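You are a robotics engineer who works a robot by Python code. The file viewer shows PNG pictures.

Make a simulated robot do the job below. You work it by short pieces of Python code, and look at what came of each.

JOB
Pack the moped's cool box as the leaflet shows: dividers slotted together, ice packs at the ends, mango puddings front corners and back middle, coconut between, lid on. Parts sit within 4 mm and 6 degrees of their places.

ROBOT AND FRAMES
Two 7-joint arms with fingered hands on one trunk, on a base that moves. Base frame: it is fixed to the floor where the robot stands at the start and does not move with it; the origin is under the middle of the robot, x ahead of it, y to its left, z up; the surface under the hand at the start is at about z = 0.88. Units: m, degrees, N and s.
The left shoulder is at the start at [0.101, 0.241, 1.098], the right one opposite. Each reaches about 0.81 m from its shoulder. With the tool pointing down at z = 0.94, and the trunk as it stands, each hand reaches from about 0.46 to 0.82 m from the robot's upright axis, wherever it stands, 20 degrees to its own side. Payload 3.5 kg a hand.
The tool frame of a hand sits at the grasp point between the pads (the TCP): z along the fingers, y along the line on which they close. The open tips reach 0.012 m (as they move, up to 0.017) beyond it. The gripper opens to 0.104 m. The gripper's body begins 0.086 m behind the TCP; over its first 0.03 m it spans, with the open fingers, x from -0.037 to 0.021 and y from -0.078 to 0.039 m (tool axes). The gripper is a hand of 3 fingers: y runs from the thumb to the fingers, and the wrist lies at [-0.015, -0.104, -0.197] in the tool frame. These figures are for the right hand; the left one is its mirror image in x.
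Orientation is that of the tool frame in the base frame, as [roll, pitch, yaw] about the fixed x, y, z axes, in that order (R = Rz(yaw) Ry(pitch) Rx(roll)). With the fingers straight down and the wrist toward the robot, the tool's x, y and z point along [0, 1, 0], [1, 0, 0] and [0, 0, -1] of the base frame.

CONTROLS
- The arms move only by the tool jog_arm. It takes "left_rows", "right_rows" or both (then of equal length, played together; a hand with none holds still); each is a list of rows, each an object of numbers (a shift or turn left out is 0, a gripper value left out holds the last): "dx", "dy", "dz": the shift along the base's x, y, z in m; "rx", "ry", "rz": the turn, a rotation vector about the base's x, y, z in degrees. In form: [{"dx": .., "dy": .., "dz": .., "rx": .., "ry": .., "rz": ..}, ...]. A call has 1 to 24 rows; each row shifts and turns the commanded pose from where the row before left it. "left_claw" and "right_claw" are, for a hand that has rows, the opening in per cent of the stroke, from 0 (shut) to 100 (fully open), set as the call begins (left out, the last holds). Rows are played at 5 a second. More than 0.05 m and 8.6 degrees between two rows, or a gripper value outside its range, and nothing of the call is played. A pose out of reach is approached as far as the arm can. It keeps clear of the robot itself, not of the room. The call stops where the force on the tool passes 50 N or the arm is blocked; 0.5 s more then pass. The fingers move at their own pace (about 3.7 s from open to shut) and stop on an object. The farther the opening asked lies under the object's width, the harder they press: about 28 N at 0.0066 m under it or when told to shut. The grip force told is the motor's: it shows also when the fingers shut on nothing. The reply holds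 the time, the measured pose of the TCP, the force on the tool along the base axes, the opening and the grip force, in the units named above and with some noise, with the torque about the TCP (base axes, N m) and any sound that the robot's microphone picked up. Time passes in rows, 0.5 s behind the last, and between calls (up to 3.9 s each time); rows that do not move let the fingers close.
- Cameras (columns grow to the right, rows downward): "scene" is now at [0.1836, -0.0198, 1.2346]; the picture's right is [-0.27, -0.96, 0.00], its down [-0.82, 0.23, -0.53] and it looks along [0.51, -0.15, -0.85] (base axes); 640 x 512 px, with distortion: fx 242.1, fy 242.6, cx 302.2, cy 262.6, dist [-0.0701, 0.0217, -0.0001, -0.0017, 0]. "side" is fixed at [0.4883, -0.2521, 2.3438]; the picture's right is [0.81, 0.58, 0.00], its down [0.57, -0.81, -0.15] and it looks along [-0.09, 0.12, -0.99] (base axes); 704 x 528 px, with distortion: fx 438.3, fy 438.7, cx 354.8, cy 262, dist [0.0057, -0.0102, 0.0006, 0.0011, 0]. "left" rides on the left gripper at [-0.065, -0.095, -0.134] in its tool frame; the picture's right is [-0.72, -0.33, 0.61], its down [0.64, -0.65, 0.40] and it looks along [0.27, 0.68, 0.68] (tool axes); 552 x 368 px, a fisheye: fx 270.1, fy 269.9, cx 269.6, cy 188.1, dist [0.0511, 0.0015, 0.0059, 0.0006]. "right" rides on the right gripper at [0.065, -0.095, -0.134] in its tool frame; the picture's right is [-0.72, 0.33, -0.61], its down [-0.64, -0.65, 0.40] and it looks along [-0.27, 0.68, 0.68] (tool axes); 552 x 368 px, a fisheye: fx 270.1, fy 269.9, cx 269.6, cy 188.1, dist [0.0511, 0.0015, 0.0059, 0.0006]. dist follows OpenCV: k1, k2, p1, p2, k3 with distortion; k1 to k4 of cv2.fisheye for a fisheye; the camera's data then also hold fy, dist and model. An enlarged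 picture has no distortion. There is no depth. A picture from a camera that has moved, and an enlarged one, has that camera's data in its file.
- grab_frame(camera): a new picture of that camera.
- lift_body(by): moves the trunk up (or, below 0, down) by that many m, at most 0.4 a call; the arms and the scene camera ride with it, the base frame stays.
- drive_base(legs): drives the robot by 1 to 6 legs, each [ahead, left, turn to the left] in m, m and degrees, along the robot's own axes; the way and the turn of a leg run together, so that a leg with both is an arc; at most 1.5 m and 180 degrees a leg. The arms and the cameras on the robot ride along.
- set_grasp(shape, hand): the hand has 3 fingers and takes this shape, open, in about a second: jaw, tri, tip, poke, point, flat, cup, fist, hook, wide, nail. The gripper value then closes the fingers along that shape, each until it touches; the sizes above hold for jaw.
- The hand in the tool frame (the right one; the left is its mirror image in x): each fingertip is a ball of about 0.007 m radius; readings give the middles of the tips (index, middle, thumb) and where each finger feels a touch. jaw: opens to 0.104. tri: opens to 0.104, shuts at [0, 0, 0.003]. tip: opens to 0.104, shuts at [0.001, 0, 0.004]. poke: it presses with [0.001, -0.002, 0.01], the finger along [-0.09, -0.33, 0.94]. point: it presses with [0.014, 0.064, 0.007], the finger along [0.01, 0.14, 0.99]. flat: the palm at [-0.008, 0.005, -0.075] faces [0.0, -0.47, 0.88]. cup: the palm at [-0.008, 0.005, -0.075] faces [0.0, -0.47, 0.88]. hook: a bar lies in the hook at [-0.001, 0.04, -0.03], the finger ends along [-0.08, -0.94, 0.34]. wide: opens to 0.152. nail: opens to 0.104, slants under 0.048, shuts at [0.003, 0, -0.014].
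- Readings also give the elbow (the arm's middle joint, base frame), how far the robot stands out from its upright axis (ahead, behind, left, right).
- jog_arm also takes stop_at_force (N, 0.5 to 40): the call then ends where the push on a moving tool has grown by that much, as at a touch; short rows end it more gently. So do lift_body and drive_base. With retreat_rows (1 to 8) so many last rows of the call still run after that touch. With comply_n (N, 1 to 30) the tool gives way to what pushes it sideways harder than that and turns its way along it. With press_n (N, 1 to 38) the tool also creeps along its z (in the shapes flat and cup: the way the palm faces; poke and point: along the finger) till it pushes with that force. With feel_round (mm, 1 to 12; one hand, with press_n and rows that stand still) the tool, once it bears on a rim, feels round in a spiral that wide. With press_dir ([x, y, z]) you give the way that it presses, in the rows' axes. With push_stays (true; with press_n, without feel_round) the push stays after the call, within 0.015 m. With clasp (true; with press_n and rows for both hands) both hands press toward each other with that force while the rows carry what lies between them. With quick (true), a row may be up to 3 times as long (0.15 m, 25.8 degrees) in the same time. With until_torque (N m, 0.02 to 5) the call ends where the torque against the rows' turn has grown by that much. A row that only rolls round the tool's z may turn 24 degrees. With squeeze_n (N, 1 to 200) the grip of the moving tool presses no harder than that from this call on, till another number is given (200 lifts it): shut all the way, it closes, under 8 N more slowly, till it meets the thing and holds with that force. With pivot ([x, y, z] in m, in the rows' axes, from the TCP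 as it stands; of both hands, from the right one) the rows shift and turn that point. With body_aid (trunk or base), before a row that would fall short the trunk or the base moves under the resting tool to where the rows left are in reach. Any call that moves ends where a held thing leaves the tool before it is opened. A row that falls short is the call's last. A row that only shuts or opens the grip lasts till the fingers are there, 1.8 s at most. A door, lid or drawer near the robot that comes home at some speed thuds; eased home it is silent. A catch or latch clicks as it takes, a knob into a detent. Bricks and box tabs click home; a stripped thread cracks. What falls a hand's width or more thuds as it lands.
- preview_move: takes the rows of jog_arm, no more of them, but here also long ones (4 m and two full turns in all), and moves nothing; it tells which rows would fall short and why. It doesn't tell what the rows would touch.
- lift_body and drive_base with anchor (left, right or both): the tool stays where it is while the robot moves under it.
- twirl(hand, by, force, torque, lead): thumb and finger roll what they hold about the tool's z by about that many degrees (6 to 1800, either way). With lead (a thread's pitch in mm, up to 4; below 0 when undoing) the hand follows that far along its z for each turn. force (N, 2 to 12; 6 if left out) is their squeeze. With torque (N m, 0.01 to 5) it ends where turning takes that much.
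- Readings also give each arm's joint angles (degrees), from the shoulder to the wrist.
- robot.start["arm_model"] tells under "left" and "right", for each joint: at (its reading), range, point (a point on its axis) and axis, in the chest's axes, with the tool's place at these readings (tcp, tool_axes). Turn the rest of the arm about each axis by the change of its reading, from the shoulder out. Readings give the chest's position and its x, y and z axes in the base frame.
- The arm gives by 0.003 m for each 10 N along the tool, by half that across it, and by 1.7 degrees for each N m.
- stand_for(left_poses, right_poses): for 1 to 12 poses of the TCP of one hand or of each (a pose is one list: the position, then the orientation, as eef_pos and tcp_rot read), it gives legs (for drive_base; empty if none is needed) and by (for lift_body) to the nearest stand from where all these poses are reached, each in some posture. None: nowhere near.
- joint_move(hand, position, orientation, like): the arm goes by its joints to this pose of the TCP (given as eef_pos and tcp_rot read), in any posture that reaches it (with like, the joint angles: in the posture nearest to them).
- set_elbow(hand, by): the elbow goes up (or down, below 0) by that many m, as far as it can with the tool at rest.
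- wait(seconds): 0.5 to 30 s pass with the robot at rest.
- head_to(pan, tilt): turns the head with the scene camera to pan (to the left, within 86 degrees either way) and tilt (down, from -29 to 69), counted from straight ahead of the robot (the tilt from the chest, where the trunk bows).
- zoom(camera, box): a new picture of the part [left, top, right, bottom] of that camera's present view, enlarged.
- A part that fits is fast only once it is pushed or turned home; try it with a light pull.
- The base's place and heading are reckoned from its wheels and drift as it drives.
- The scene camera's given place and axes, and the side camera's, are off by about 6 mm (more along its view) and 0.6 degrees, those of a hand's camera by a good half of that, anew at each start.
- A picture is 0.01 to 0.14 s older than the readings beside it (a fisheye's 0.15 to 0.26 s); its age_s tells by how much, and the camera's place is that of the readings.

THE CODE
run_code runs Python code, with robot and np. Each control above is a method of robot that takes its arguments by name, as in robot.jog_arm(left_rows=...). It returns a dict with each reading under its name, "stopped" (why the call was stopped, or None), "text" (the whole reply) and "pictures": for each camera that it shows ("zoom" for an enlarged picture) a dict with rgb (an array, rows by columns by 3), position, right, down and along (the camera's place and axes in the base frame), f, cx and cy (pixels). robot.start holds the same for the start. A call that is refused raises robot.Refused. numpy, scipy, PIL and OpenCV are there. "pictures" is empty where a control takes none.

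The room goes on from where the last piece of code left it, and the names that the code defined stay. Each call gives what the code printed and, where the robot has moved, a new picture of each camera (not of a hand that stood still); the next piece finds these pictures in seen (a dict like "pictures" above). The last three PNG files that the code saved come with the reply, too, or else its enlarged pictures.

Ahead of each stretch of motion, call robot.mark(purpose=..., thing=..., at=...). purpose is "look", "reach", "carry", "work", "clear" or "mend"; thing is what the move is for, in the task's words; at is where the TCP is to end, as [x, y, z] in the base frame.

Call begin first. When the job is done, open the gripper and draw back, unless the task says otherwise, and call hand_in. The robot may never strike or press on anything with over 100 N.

Request:
begin()

```text
The code runs in /workdir/runs/start0.
time_s: 0.0
left_eef_pos: [0.4795, 0.0105, 1.1904]
left_tcp_rot: [-179.9, 0.1, 90.0]
left_force: [-0.8, -0.8, -0.6]
left_wrist_torque: [0.0, -0.01, -0.02]
left_grip_width: 0.1038
left_finger_force: 0.1
left_shape: jaw
left_fingertips: [[-0.0065, 0.058, 0.0039], [0.0111, 0.0588, 0.0036], [0.0003, -0.0595, 0.0025]]
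left_joint angles: [128.5, 9.3, -62.3, 89.4, 77.1, -115.2, 74.4]
left_elbow: [0.3682, 0.2648, 1.24]
right_eef_pos: [0.4257, -0.3474, 1.2263]
right_tcp_rot: [179.9, 0.0, 90.0]
right_force: [0.5, 0.4, 0.5]
right_wrist_torque: [0.0, 0.0, -0.01]
right_grip_width: 0.1037
right_finger_force: 0.0
right_shape: jaw
right_fingertips: [[0.0051, 0.0584, 0.0022], [-0.0109, 0.0592, 0.0042], [-0.0011, -0.0589, 0.0022]]
right_joint angles: [138.4, 63.2, -63.0, 101.2, -85.5, 115.2, -141.1]
right_elbow: [0.2211, -0.4987, 1.2008]
trunk travel left (down, up): [-0.197, 0.558]
robot x, y, heading: [-0.0016, 0.0013, 0.1]
stands out: [0.556, 0.24, 0.332, 0.57]
chest position: [0.0809, 0.0004, 1.1031]
chest axes: [[0.9743, 0.0, -0.2251], [0.0, 1.0, 0.0], [0.2251, 0.0, 0.9743]]
head pan, tilt: [-16.0, 58.0]
at 0 s; pictures: scene, right, left, side
```

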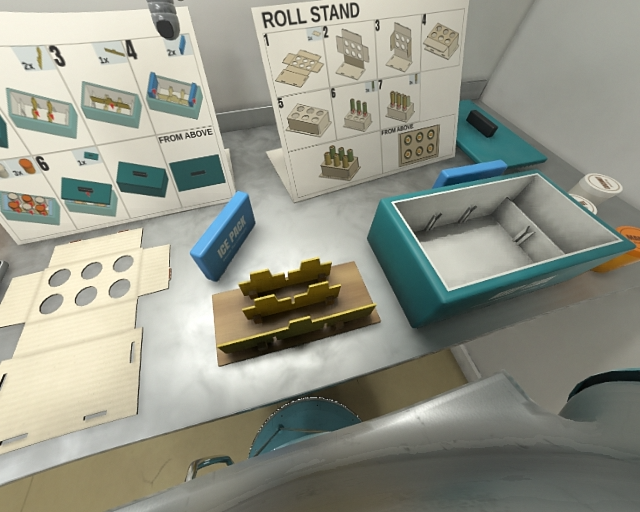

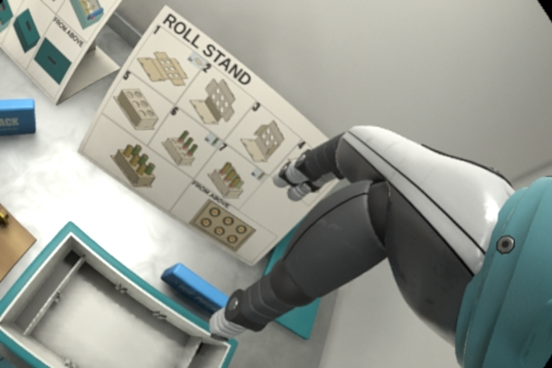

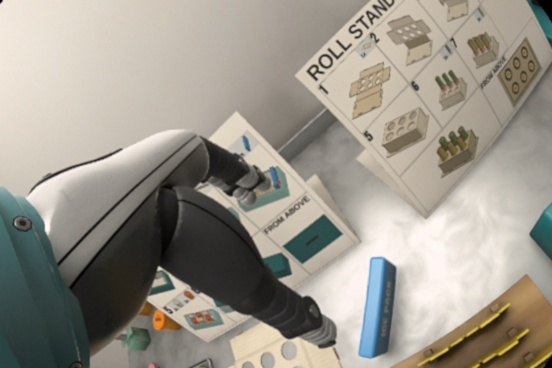

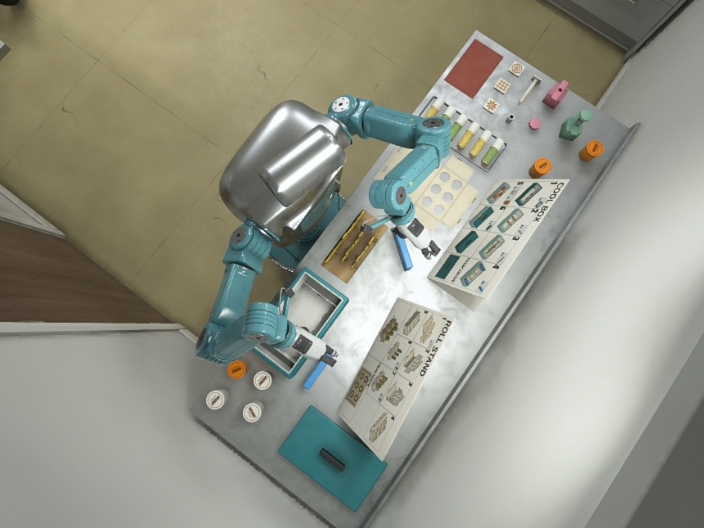

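```python
from PIL import Image
import cv2
print(robot.start.keys())
print(robot.start['arm_model'])
for k,v in robot.start['pictures'].items():
    print(k,{a:b for a,b in v.items() if a!='rgb'})
def save(p,name):
    Image.fromarray(p['rgb'] if isinstance(p,dict) else p).save(name)
z=robot.zoom(camera='side',box=[420,170,580,310]); save(z['pictures']['zoom'],'a.png')
print({a:b for a,b in z['pictures']['zoom'].items() if a!='rgb'}, z['pictures']['zoom']['rgb'].shape)
z=robot.zoom(camera='scene',box=[0,10,250,250]); save(z['pictures']['zoom'],'b.png')
```

```text
dict_keys(['stopped', 'text', 'time_s', 'left_eef_pos', 'left_tcp_rot', 'left_force', 'left_wrist_torque', 'left_grip_width', 'left_finger_force', 'left_shape', 'left_fingertips', 'left_joint angles', 'left_elbow', 'right_eef_pos', 'right_tcp_rot', 'right_force', 'right_wrist_torque', 'right_grip_width', 'right_finger_force', 'right_shape', 'right_fingertips', 'right_joint angles', 'right_elbow', 'trunk travel left (down, up)', 'robot x, y, heading', 'stands out', 'chest position', 'chest axes', 'head pan, tilt', 'pictures', 'arm_model'])
{'left': {'at': [128.47, 9.26, -62.28, 89.36, 77.1, -115.17, 74.41], 'range': [[-66.0, 170.0], [-23.0, 147.0], [-147.0, 147.0], [2.0, 144.0], [-164.0, 164.0], [-115.0, 115.0], [-172.0, 172.0]], 'point': [[0.02, 0.1735, 0.0], [0.02, 0.2405, 0.0], [0.0899, 0.2551, 0.0556], [0.2479, 0.264, 0.1982], [0.2551, 0.1912, 0.2566], [0.2231, 0.0261, 0.3437], [0.2652, 0.0262, 0.3083]], 'axis': [[0.0, -1.0, 0.0], [-0.6221, 0.0, 0.7829], [-0.7727, -0.161, -0.614], [0.6093, -0.4591, -0.6465], [0.1693, 0.8718, -0.4596], [-0.6191, -0.2688, -0.7379], [-0.7661, -0.0002, 0.6428]], 'slides': [False, False, False, False, False, False, False], 'tcp': [0.3692, 0.0111, 0.175], 'tool_axes': [[-0.0002,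 1.0, 0.0001], [0.9744, 0.0002, 0.225], [0.225, 0.0001, -0.9744]]}, 'right': {'at': [138.38, 63.22, -63.01, 101.25, -85.46, 115.16, -141.14], 'range': [[-66.0, 170.0], [-23.0, 147.0], [-147.0, 147.0], [2.0, 144.0], [-164.0, 164.0], [-115.0, 115.0], [-172.0, 172.0]], 'point': [[0.02, -0.1735, 0.0], [0.02, -0.2405, 0.0], [0.0471, -0.3213, 0.0305], [0.1157, -0.4982, 0.1273], [0.1365, -0.4705, 0.2143], [0.1606, -0.363, 0.3682], [0.2027, -0.363, 0.3329]], 'axis': [[0.0, -1.0, 0.0], [0.7476, 0.0, -0.6642], [0.2993, -0.8927, 0.3369], [-0.9352, -0.2045, 0.289], [0.1271, 0.568, 0.8132], [-0.4034, 0.7786, -0.4808], [0.7661, 0.0001, -0.6427]], 'slides': [False, False, False, False, False, False, False], 'tcp': [0.3067, -0.3479, 0.1996], 'tool_axes': [[-0.0002, 1.0, 0.0], [0.9743, 0.0002, 0.2251], [0.2251, 0.0, -0.9743]]}}
scene {'position': array([ 0.1836, -0.0198,  1.2346]), 'right': array([-0.2748, -0.9615,  0.    ]), 'down': array([-0.8153,  0.2331, -0.53  ]), 'along': array([ 0.5096, -0.1457, -0.848 ]), 'f': 242.1, 'cx': 302.2, 'cy': 262.6, 'fy': 242.6, 'dist': array([-0.0701,  0.0217, -0.0001, -0.0017,  0.    ]), 'model': 'radial', 'age_s': 0.044}
right {'position': array([ 0.3304, -0.2844,  1.3615]), 'right': array([ 0.3257, -0.7198,  0.613 ]), 'down': array([-0.6525, -0.6404, -0.4052]), 'along': array([ 0.6843, -0.268 , -0.6782]), 'f': 270.1, 'cx': 269.6, 'cy': 188.1, 'fy': 269.9, 'dist': array([0.0511, 0.0015, 0.0059, 0.0006]), 'model': 'fisheye', 'age_s': 0.235}
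left {'position': array([ 0.3851, -0.0528,  1.324 ]), 'right': array([-0.3266, -0.7192, -0.6132]), 'down': array([-0.6521,  0.6411, -0.4046]), 'along': array([ 0.6842,  0.2677, -0.6784]), 'f': 270.1, 'cx': 269.6, 'cy': 188.1, 'fy': 269.9, 'dist': array([0.0511, 0.0015, 0.0059, 0.0006]), 'model': 'fisheye', 'age_s': 0.235}
side {'position': array([ 0.4883, -0.2521,  2.3438]), 'right': array([0.815 , 0.5794, 0.    ]), 'down': array([ 0.5731, -0.8061, -0.1473]), 'along': array([-0.0853,  0.1201, -0.9891]), 'f': 438.3, 'cx': 354.8, 'cy': 262.0, 'fy': 438.7, 'dist': array([ 0.0057, -0.0102,  0.0006,  0.0011,  0.    ]), 'model': 'radial', 'age_s': 0.054}
{'position': array([ 0.4883, -0.2521,  2.3438]), 'right': array([0.815 , 0.5794, 0.    ]), 'down': array([ 0.5731, -0.8061, -0.1473]), 'along': array([-0.0853,  0.1201, -0.9891]), 'f': 1645.4, 'cx': -192.3, 'cy': 344.9, 'age_s': 0.054} (525, 704, 3)
at 0 s; pictures: a.png, b.png
```

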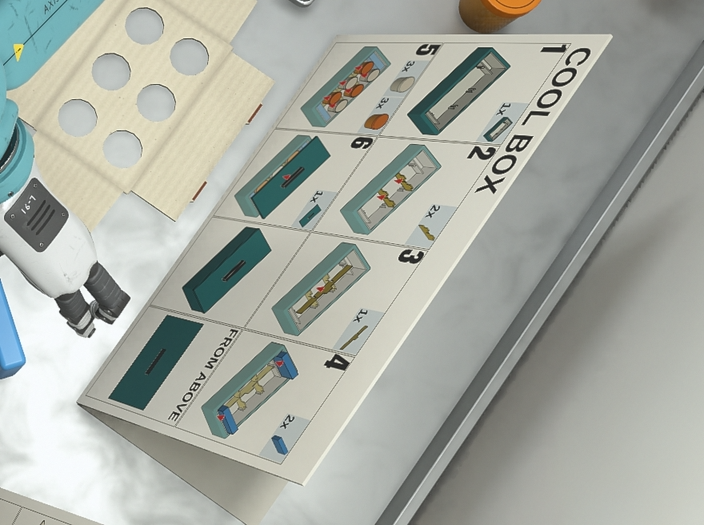

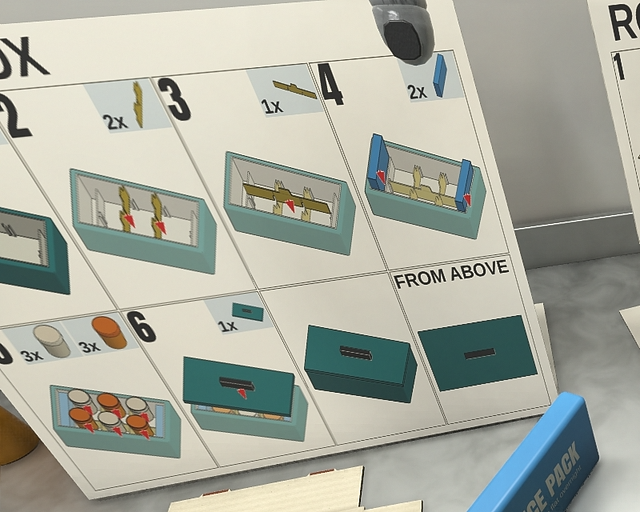

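```python
def zoom(cam,box,name=None):
    z=robot.zoom(camera=cam,box=list(box))['pictures']['zoom']
    if name: save(z,name)
    return z
zoom('scene',[0,40,90,140],'a.png')
zoom('scene',[70,30,160,130],'b.png')
zoom('scene',[130,30,220,130],'c.png')
```

```text
at 0 s; pictures: a.png, b.png, c.png
```

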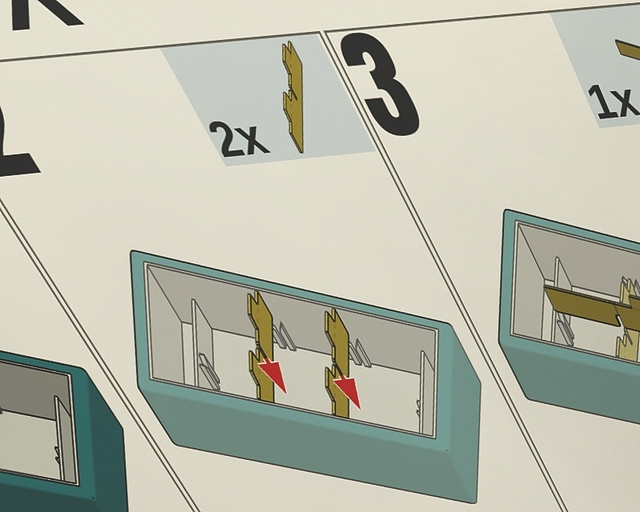

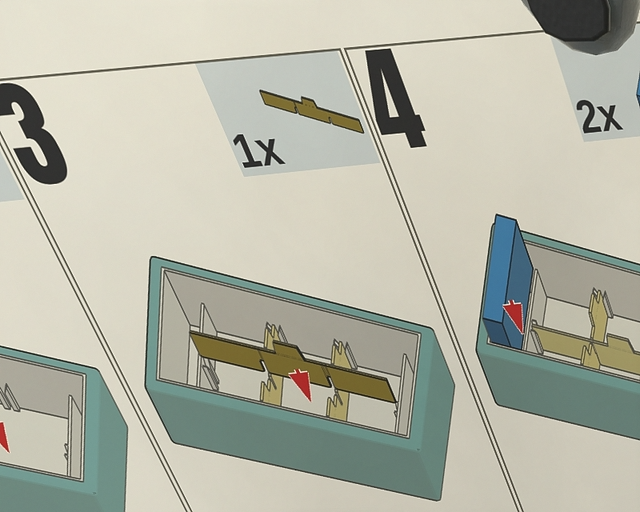

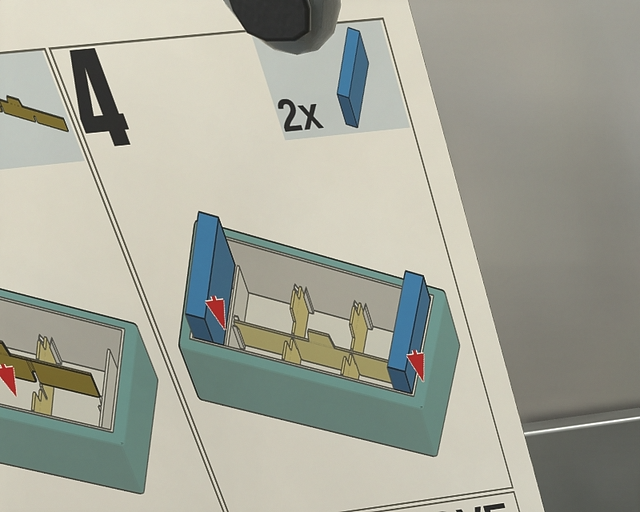

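```python
z1=zoom('scene',[200,235,400,385],'a.png')
z2=zoom('scene',[360,140,640,340],'b.png')
z3=zoom('side',[190,330,330,435],'c.png')
```

```text
at 0 s; pictures: a.png, b.png, c.png
```

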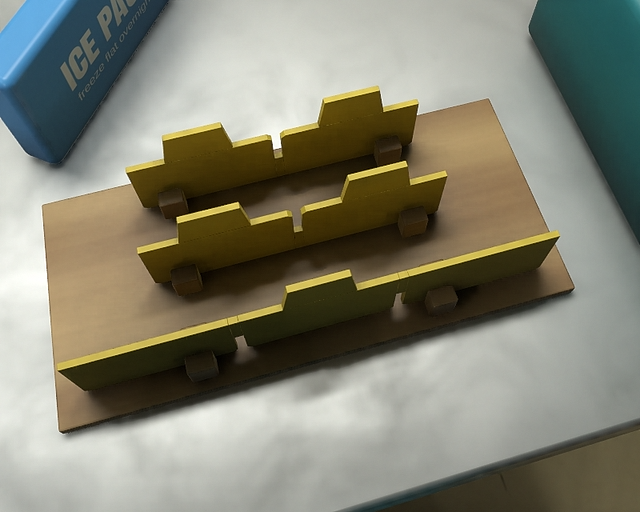

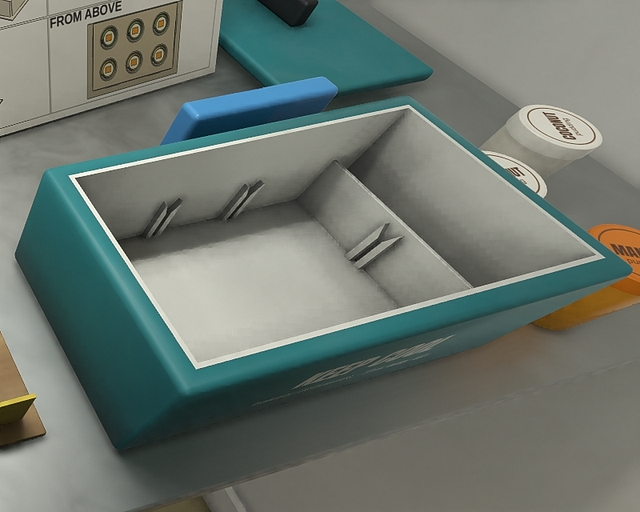

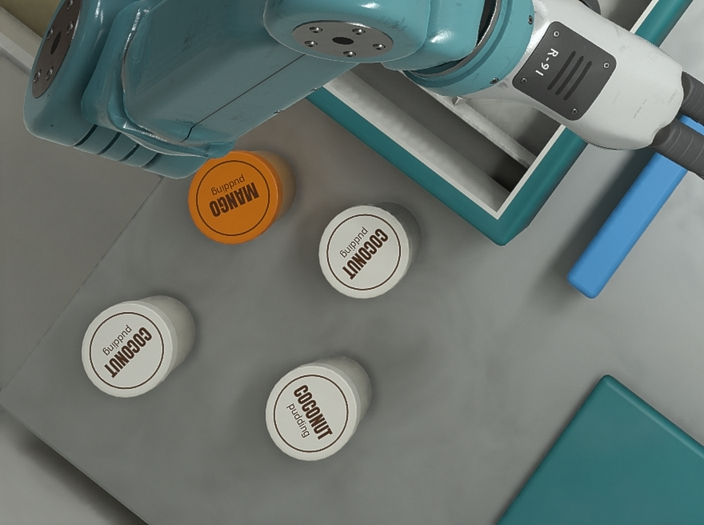

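```python
z4=zoom('side',[500,100,620,190],'a.png')
z5=zoom('side',[240,200,480,380],'b.png')
z6=zoom('side',[260,385,430,515],'c.png')
```

```text
at 0 s; pictures: a.png, b.png, c.png
```

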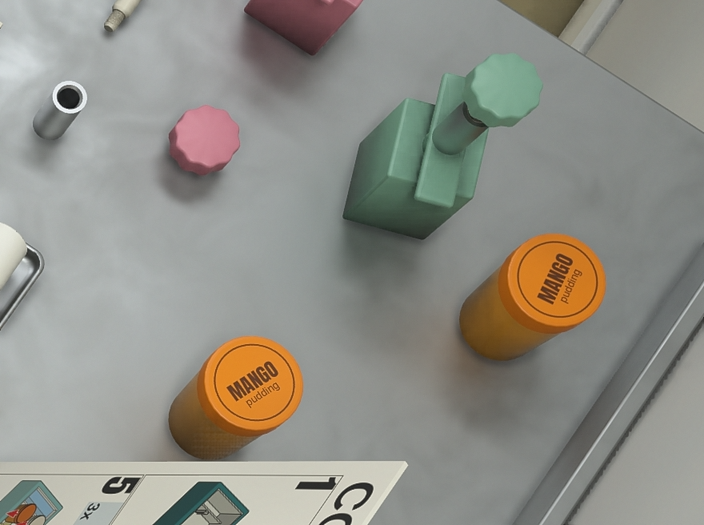

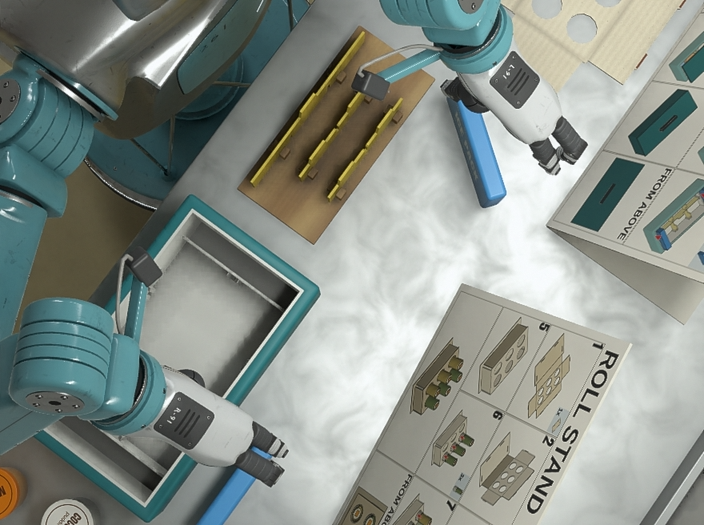

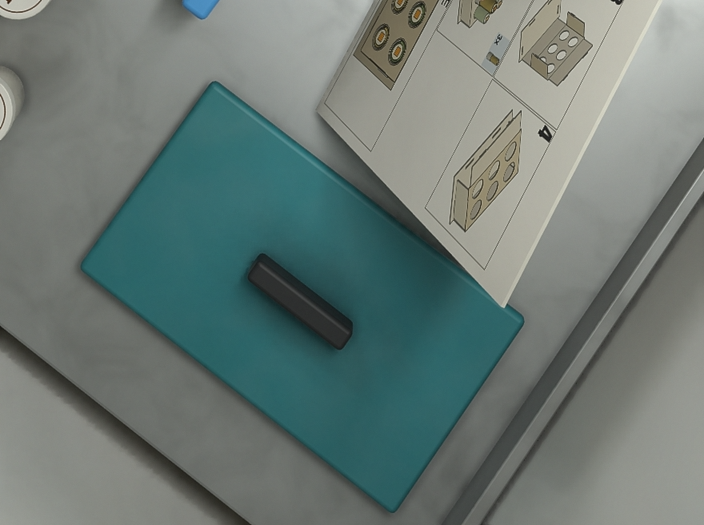

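```python
from scipy.spatial.transform import Rotation as Rot
from scipy.optimize import least_squares
np.set_printoptions(precision=4,suppress=True,linewidth=160)
def Kof(p): return np.array([[p['f'],0,p['cx']],[0,p.get('fy',p['f']),p['cy']],[0,0,1.]])
def Rof(p): return np.stack([p['right'],p['down'],p['along']],1)
def ray(p,u,v):
    pt=np.array([[[u,v]]],float)
    if 'dist' in p and p.get('model')=='fisheye':
        n=cv2.fisheye.undistortPoints(pt,Kof(p),np.array(p['dist'],float))[0,0]
    elif 'dist' in p:
        n=cv2.undistortPointsIter(pt,Kof(p),np.array(p['dist'],float),None,None,(3,100,1e-9))[0,0]
    else:
        n=np.array([(u-p['cx'])/p['f'],(v-p['cy'])/p.get('fy',p['f'])])
    d=Rof(p)@np.array([n[0],n[1],1.]); return np.array(p['position'],float),d/np.linalg.norm(d)
def proj(p,P):
    P=np.atleast_2d(np.array(P,float)); c=(P-p['position'])@Rof(p)
    if 'dist' in p and p.get('model')=='fisheye':
        return cv2.fisheye.projectPoints(c[None],np.zeros(3),np.zeros(3),Kof(p),np.array(p['dist'],float))[0][0]
    d=np.array(p['dist'],float) if 'dist' in p else np.zeros(5)
    return cv2.projectPoints(c,np.zeros(3),np.zeros(3),Kof(p),d)[0][:,0]
def onz(p,u,v,z):
    o,d=ray(p,u,v); return o+d*(z-o[2])/d[2]
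def tri(*obs):
    A=np.zeros((3,3));b=np.zeros(3);rs=[]
    for p,u,v in obs:
        o,d=ray(p,u,v);M=np.eye(3)-np.outer(d,d);A+=M;b+=M@o;rs.append((o,M))
    X=np.linalg.solve(A,b)
    return X,[round(float(np.linalg.norm(M@(X-o))),4) for o,M in rs]
# tray corners
print('tray',tri((z1,42,204),(z5,436,80)),tri((z1,489,98),(z5,313,244)),tri((z1,574,288),(z5,238,188)),tri((z1,59,431),(z5,361,26)),sep='\n')
print('long',tri((z1,58,366),(z5,363,33)),tri((z1,559,233),(z5,252,183)),sep='\n')
print('mid',tri((z1,137,250),(z5,362,94)),tri((z1,447,172),(z5,300,177)),sep='\n')
print('far',tri((z1,126,170),(z5,401,100)),tri((z1,417,100),(z5,329,197)),sep='\n')
print('box white outer',tri((z2,69,177),(z5,304,291)),tri((z2,195,368),(z5,192,209)),tri((z2,409,105),(z5,144,507)),sep='\n')
for n,(p,u,v) in dict(m1=(z3,233,198),c1=(z3,364,252),c2=(z3,126,349),c3=(z3,311,412),m2=(z4,251,385),m3=(z4,553,283)).items():
    print(n,onz(p,u,v,0.96))
print('lid',[onz(z6,u,v,0.89) for u,v in [(214,81),(526,320),(394,514),(80,268)]])
```

```text
tray
(array([0.3869, 0.0866, 0.8655]), [0.0066, 0.0066])
(array([ 0.3768, -0.1582,  0.8885]), [0.0095, 0.0095])
(array([ 0.2678, -0.1545,  0.8943]), [0.0099, 0.0099])
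(array([0.2743, 0.0935, 0.8464]), [0.0065, 0.0065])
long
(array([0.2885, 0.0762, 0.8997]), [0.0058, 0.0058])
(array([ 0.2831, -0.1438,  0.9303]), [0.0097, 0.0097])
mid
(array([0.3293, 0.0254, 0.9037]), [0.0037, 0.0037])
(array([ 0.324 , -0.1081,  0.9266]), [0.0095, 0.0095])
far
(array([0.3698, 0.0338, 0.9108]), [0.0065, 0.0065])
(array([ 0.3643, -0.108 ,  0.926 ]), [0.0094, 0.0094])
box white outer
(array([ 0.4046, -0.2106,  0.9835]), [0.0095, 0.0095])
(array([ 0.2557, -0.2059,  0.9904]), [0.0084, 0.0084])
(array([ 0.3986, -0.4843,  0.9891]), [0.0087, 0.0087])
m1 [ 0.2653 -0.5684  0.96  ]
c1 [ 0.3504 -0.5475  0.96  ]
c2 [ 0.267  -0.6772  0.96  ]
c3 [ 0.3813 -0.6413  0.96  ]
m2 [0.6881 0.5349 0.96  ]
m3 [0.7961 0.686  0.96  ]
lid [array([ 0.5156, -0.5334,  0.89  ]), array([ 0.8187, -0.5373,  0.89  ]), array([ 0.8164, -0.711 ,  0.89  ]), array([ 0.5136, -0.7071,  0.89  ])]
at 0 s; pictures: none, as the robot has not moved
```

```python
zr=zoom('right',[0,190,270,368],'a.png')
print({a:b for a,b in zr.items() if a!='rgb'},zr['rgb'].shape)
zl=zoom('left',[290,200,552,368],'b.png')
def ortho(p,xr,yr,z,res):
    # picture: up = +x, left = +y
    xs=np.arange(xr[1],xr[0],-res); ys=np.arange(yr[1],yr[0],-res)
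    X,Y=np.meshgrid(xs,ys,indexing='ij')
    P=np.stack([X.ravel(),Y.ravel(),np.full(X.size,z)],1)
    uv=proj(p,P).reshape(len(xs),len(ys),2).astype(np.float32)
    return cv2.remap(p['rgb'],uv[...,0],uv[...,1],cv2.INTER_CUBIC)
S0=robot.start['pictures']
im=ortho(S0['side'],(-1.0,1.2),(-1.3,1.3),0.0,0.003)
for x in np.arange(-1,1.21,0.2):
    r=int((1.2-x)/0.003); cv2.line(im,(0,r),(im.shape[1],r),(255,0,0),1); cv2.putText(im,'%.1f'%x,(0,r-2),0,0.4,(255,255,0))
for y in np.arange(-1.2,1.21,0.2):
    c=int((1.3-y)/0.003); cv2.line(im,(c,0),(c,im.shape[0]),(255,0,0),1); cv2.putText(im,'%.1f'%y,(c+2,12),0,0.4,(255,255,0))
save(im,'c.png')
```

```text
{'position': array([ 0.3304, -0.2844,  1.3615]), 'right': array([ 0.3257, -0.7198,  0.613 ]), 'down': array([-0.6525, -0.6404, -0.4052]), 'along': array([ 0.6843, -0.268 , -0.6782]), 'f': 326.6, 'cx': 551.2, 'cy': 90.5, 'age_s': 0.235} (552, 552, 3)
at 0 s; pictures: a.png, b.png, c.png
```

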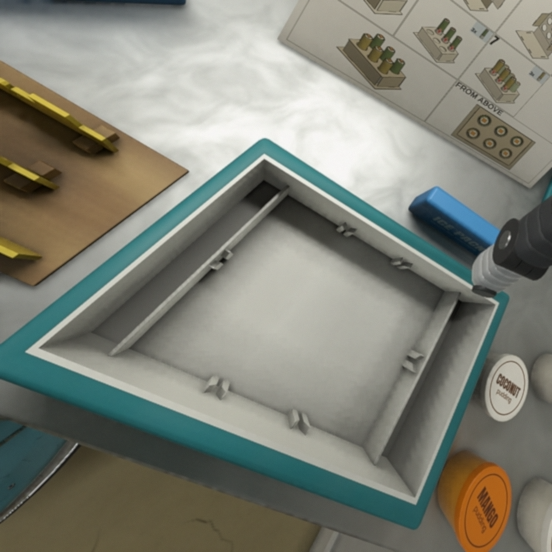

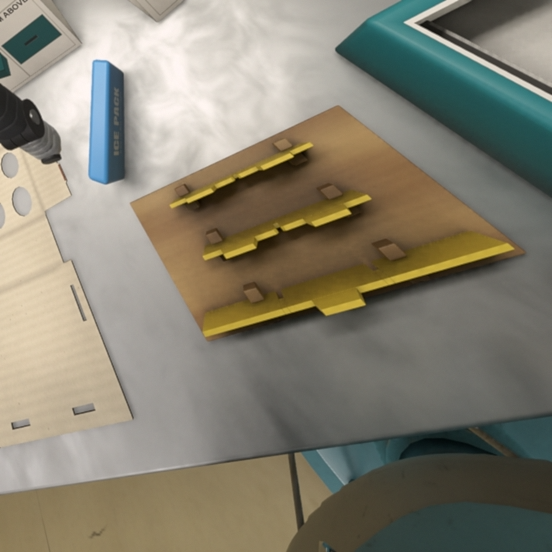

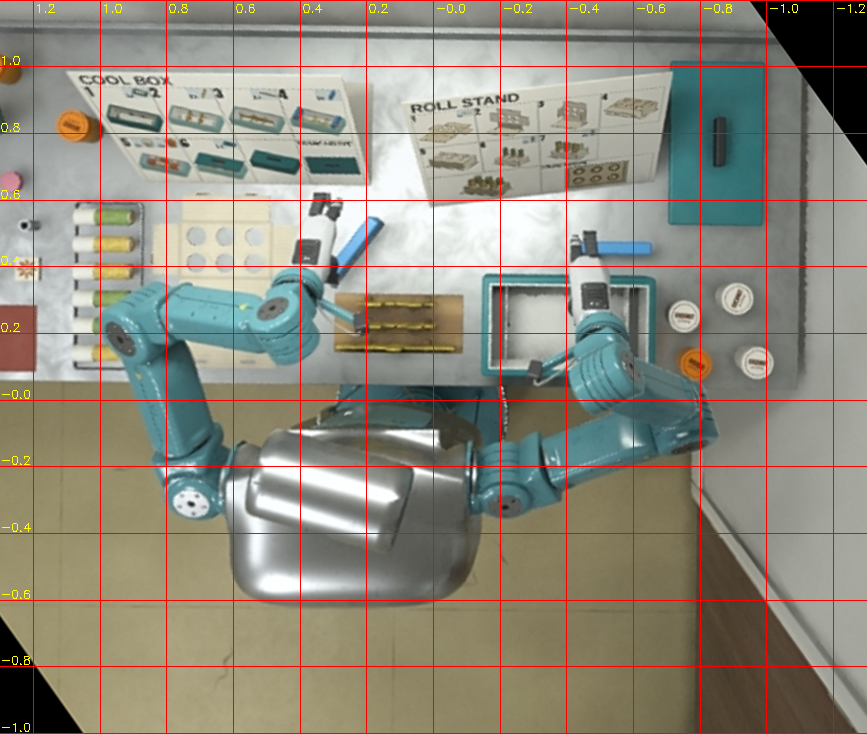

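```python
s_roll=zoom('scene',[240,0,490,210],'a.png')
l_roll=zoom('left',[290,0,552,230],'b.png')
r_roll=zoom('right',[60,0,340,275],'c.png')
```

```text
at 0 s; pictures: a.png, b.png, c.png
```

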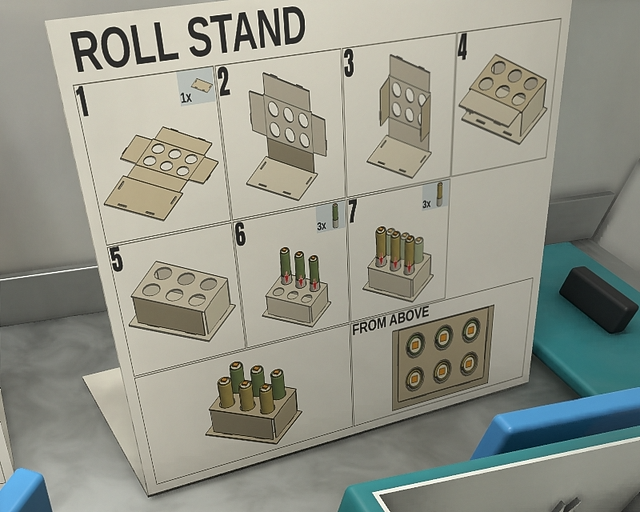

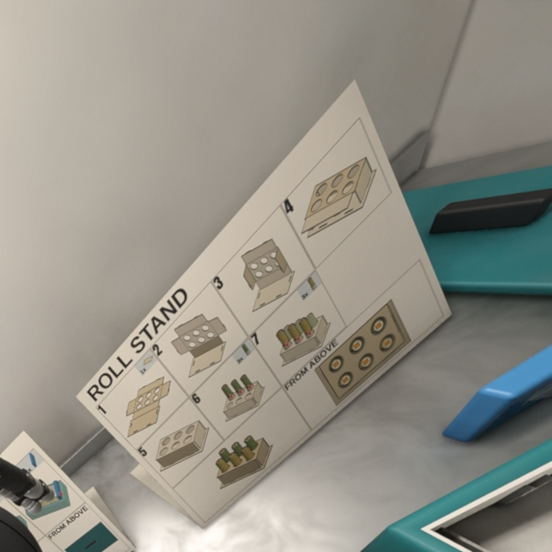

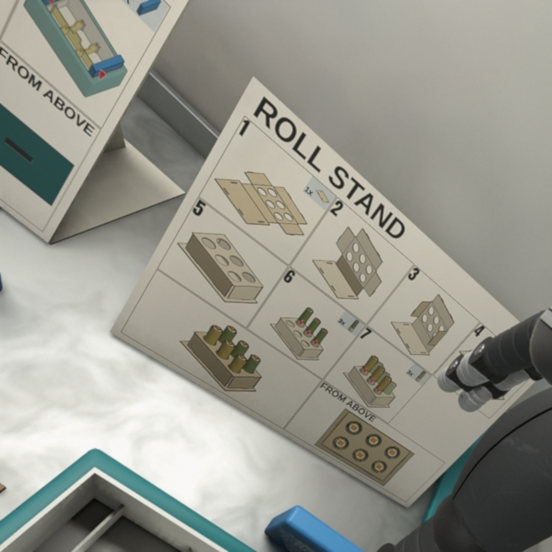

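```python
d_roll=zoom('side',[325,285,470,470],'a.png')
s_card=zoom('scene',[0,180,270,460],'b.png')
d_card=zoom('side',[360,130,520,280],'c.png')
```

```text
at 0 s; pictures: a.png, b.png, c.png
```

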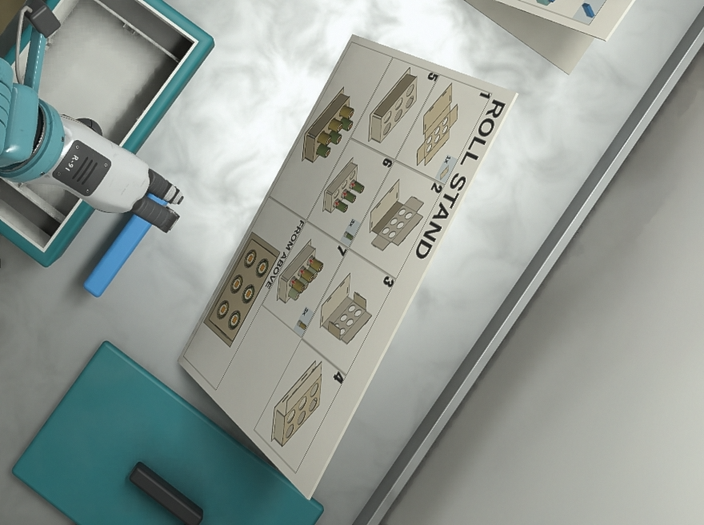

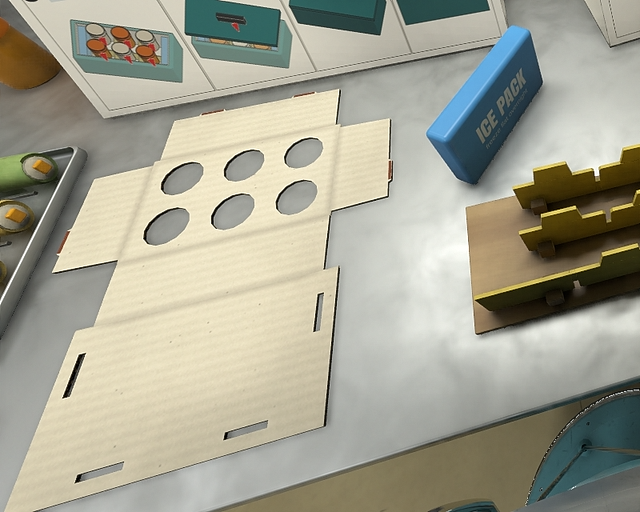

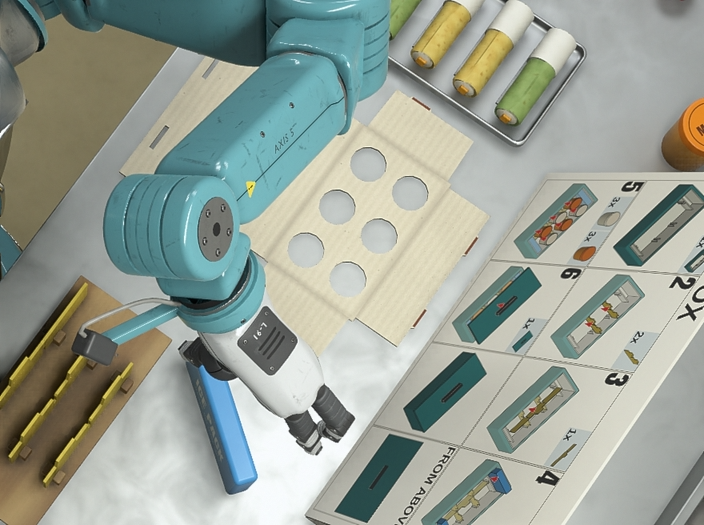

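```python
for p in (z1,z2,s_roll,s_card): p['cam']='scene'
for p in (z3,z4,z5,z6,d_roll,d_card): p['cam']='side'
for p in (zr,r_roll): p['cam']='right'
for p in (zl,l_roll): p['cam']='left'
for k in S0: S0[k]['cam']=k
def zoom(cam,box,name=None):
    z=robot.zoom(camera=cam,box=[int(b) for b in box])['pictures']['zoom']; z['cam']=cam
    if name: save(z,name)
    return z
OBS={
'trayFL':[(z1,42,204),(z5,436,80),(zl,130,203),(d_card,171,338)],
'trayFR':[(z1,489,98),(z5,313,244),(zl,337,105),(zr,188,171)],
'trayNR':[(z1,574,288),(z5,238,188),(zl,526,252),(zr,36,285)],
'trayNL':[(z1,59,431),(z5,361,26),(zl,207,342),(d_card,82,275)],
'boxFL':[(z2,69,177),(z5,304,291),(zr,264,154),(zl,404,21),(r_roll,95,466),(l_roll,420,529),(s_roll,373,493)],
'boxNL':[(z2,195,368),(z5,192,209),(zr,25,351)],
'boxFR':[(z2,409,105),(z5,144,507),(zr,499,302)],
'boxNR':[(z2,605,258),(zr,417,503)],
'rollTL':[(s_roll,46,21),(l_roll,76,396),(r_roll,253,77),(d_roll,516,94)],
'rollBL':[(s_roll,148,495),(l_roll,203,528),(r_roll,110,333),(d_roll,353,35)],
'rollBR':[(s_roll,529,381),(l_roll,452,315),(r_roll,420,522),(d_roll,179,363)],
'rollTR':[(l_roll,355,79),(d_roll,308,497)],
'rollA':[(s_roll,392,331),(l_roll,315,371),(r_roll,345,408),(d_roll,251,232)],
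'rollB':[(s_roll,493,305),(l_roll,392,299),(r_roll,415,455)],
'rollC':[(s_roll,486,384),(l_roll,411,341),(r_roll,385,486),(d_roll,204,322)],
'h1':[(s_card,182,178),(d_card,410,192)],
'h2':[(s_card,244,165),(d_card,379,236)],
'h3':[(s_card,303.5,152.5),(d_card,348,279)],
'h4':[(s_card,167,226),(d_card,368,164)],
'h5':[(s_card,233,211),(d_card,337,207)],
'h6':[(s_card,296.5,197.5),(d_card,306,250)],
'cardA':[(s_card,339,90),(d_card,397,346)],
'cardB':[(s_card,174,121),(d_card,490,216)],
'cardC':[(s_card,53,271),(d_card,397,91)],
'cardD':[(s_card,324,426),(d_card,120,171),(zl,133,417)],
'coolBL':[(s_card,105,117),(d_card,548,173)],
}
OBS['rollA']=OBS['rollA'][:3]+[(d_roll,279,251)]
GROUP={'tray':['trayFL','trayFR','trayNR','trayNL'],'rim':['boxFL','boxNL','boxFR','boxNR'],'card':['h1','h2','h3','h4','h5','h6','cardA','cardB','cardC','cardD'],'lb':['rollBL','rollBR','coolBL'],'lt':['rollTL','rollTR']}
CAMS=['scene','side','left','right']
E={c:np.zeros(6) for c in CAMS}
def corr(p,e=None):
    e=E[p['cam']] if e is None else e
    R0=Rof(p); U,_,Vt=np.linalg.svd(R0); R0=U@Vt
    R=R0@Rot.from_rotvec(e[3:]).as_matrix()
    q=dict(p); q['position']=np.array(p['position'])+R0@e[:3]; q['right'],q['down'],q['along']=R.T; return q
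SIG={'scene':np.r_[.0035,.0035,.006,[np.radians(.4)]*3],'side':np.r_[.0035,.0035,.006,[np.radians(.4)]*3]}
SIG['left']=SIG['right']=SIG['scene']*0.55
names=list(OBS)
X0=np.array([tri(*OBS[n])[0] for n in names])
def res(x,verbose=False):
    e={c:x[6*i:6*i+6] for i,c in enumerate(CAMS)}; X=x[24:].reshape(-1,3); r=[]
    cache={}
    for n,P in zip(names,X):
        for p,u,v in OBS[n]:
            if id(p) not in cache: cache[id(p)]=corr(p,e[p['cam']])
            d=proj(cache[id(p)],P)[0]-[u,v]; r+=list(d/0.8)
            if verbose and np.abs(d).max()>1.2: print(n,p['cam'],d)
    for c in CAMS: r+=list(e[c]/SIG[c])
    for g in GROUP.values():
        zz=np.array([X[names.index(n),2] for n in g]); r+=list((zz-zz.mean())/0.0003)
    return np.array(r)
sol=least_squares(res,np.r_[np.zeros(24),X0.ravel()],x_scale=0.003,loss='soft_l1')
res(sol.x,True)
for i,c in enumerate(CAMS):
    E[c]=sol.x[6*i:6*i+6]; print(c,E[c][:3]*1000,np.degrees(E[c][3:]))
PT=dict(zip(names,sol.x[24:].reshape(-1,3)))
C=np.linalg.inv(sol.jac.T@sol.jac); sd=np.sqrt(np.diag(C))[24:].reshape(-1,3)
for n,s in zip(names,sd): print(n,PT[n],s)
```

```text
trayFL side [1.0392 1.6173]
trayFR left [1.9289 0.2299]
trayNR right [-1.2248  0.1574]
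trayNL side [-1.4673 -0.7825]
trayNL left [-0.0139 -1.2327]
boxFL scene [-0.3876 -1.3441]
boxNL scene [0.2003 1.441 ]
boxFR side [1.2021 0.0127]
rollBR left [ 0.0108 -2.1987]
rollBR right [-10.1829 -14.4462]
rollBR side [-1.5767  0.2278]
rollA left [ 0.055  -1.2302]
rollB right [-0.1676 -1.4532]
scene [-3.5657 -1.4822  4.7225] [ 0.0007 -0.39   -0.0049]
side [-0.4736 -2.7241  1.2595] [-0.2544 -0.4412 -0.0431]
left [-0.4178 -0.6968  0.9981] [ 0.0393  0.0194 -0.1322]
right [ 0.2861  1.9435 -0.9986] [-0.2568 -0.761   0.0235]
trayFL [0.3786 0.0786 0.8856] [0.0025 0.0023 0.0038]
trayFR [ 0.3759 -0.1599  0.8856] [0.0024 0.0018 0.0038]
trayNR [ 0.2672 -0.1586  0.8854] [0.0023 0.0018 0.0038]
trayNL [0.2697 0.0801 0.8856] [0.0024 0.0023 0.0038]
boxFL [ 0.4037 -0.2122  0.9813] [0.0023 0.0017 0.0033]
boxNL [ 0.2548 -0.21    0.9815] [0.0023 0.0018 0.0033]
boxFR [ 0.4003 -0.4899  0.9814] [0.0025 0.0028 0.0033]
boxNR [ 0.2521 -0.4889  0.9814] [0.0025 0.0028 0.0033]
rollTL [ 0.689  -0.081   1.1435] [0.0031 0.0019 0.0026]
rollBL [ 0.5395 -0.0978  0.8836] [0.0028 0.002  0.0039]
rollBR [ 0.5896 -0.5172  0.8836] [0.0032 0.0031 0.0039]
rollTR [ 0.7364 -0.496   1.1437] [0.0034 0.003  0.0027]
rollA [ 0.6065 -0.3442  0.9537] [0.003  0.0023 0.0035]
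rollB [ 0.621  -0.4581  0.9524] [0.0035 0.0034 0.0038]
rollC [ 0.5874 -0.4622  0.8921] [0.0031 0.0029 0.0039]
h1 [0.4848 0.337  0.8814] [0.003  0.0035 0.0038]
h2 [0.4844 0.2827 0.8814] [0.0029 0.0032 0.0038]
h3 [0.4839 0.2289 0.8814] [0.0029 0.0029 0.0038]
h4 [0.4348 0.3371 0.8814] [0.0028 0.0035 0.0038]
h5 [0.4344 0.2831 0.8814] [0.0028 0.0032 0.0038]
h6 [0.4337 0.2294 0.8814] [0.0027 0.0029 0.0038]
cardA [0.5597 0.2012 0.8814] [0.0031 0.0029 0.0038]
cardB [0.5619 0.3627 0.8814] [0.0032 0.0037 0.0038]
cardC [0.416  0.4175 0.8815] [0.0029 0.004  0.0038]
cardD [0.2389 0.1886 0.8814] [0.0025 0.0028 0.0038]
coolBL [0.5846 0.4311 0.8836] [0.0034 0.0041 0.0039]
at 0 s; pictures: none, as the robot has not moved
```

```python
g1=zoom('scene',[410,190,490,254],'a.png')
g2=zoom('scene',[480,185,580,265],'b.png')
g3=zoom('right',[0,215,135,350],'c.png')
```

```text
at 0 s; pictures: a.png, b.png, c.png
```

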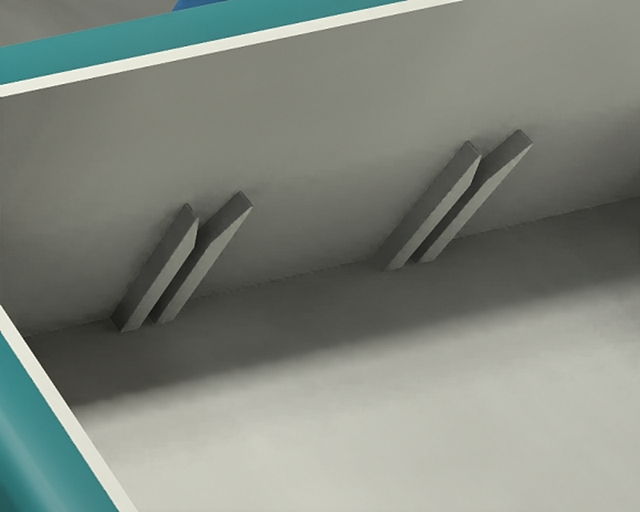

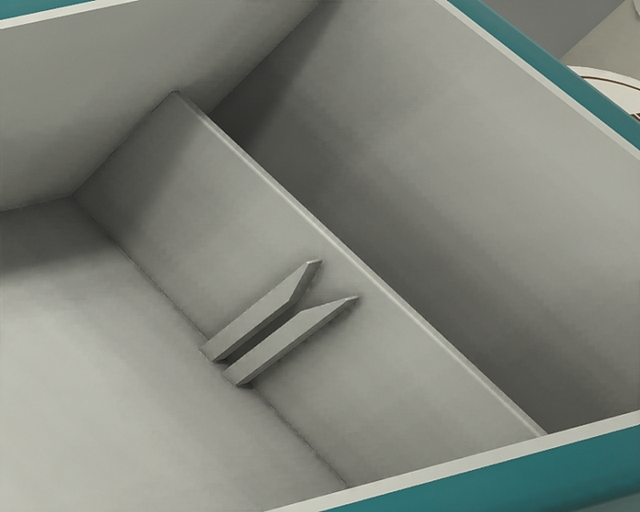

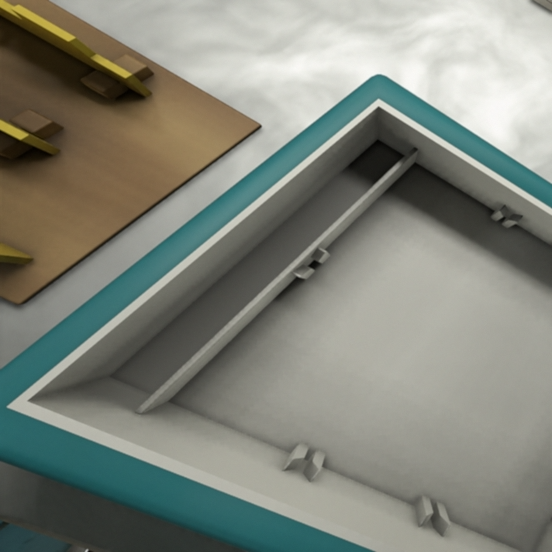

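```python
v1=zoom('scene',[232,250,345,340],'a.png')
v2=zoom('scene',[212,290,312,370],'b.png')
v3=zoom('scene',[285,270,385,350],'c.png')
```

```text
at 0 s; pictures: a.png, b.png, c.png
```

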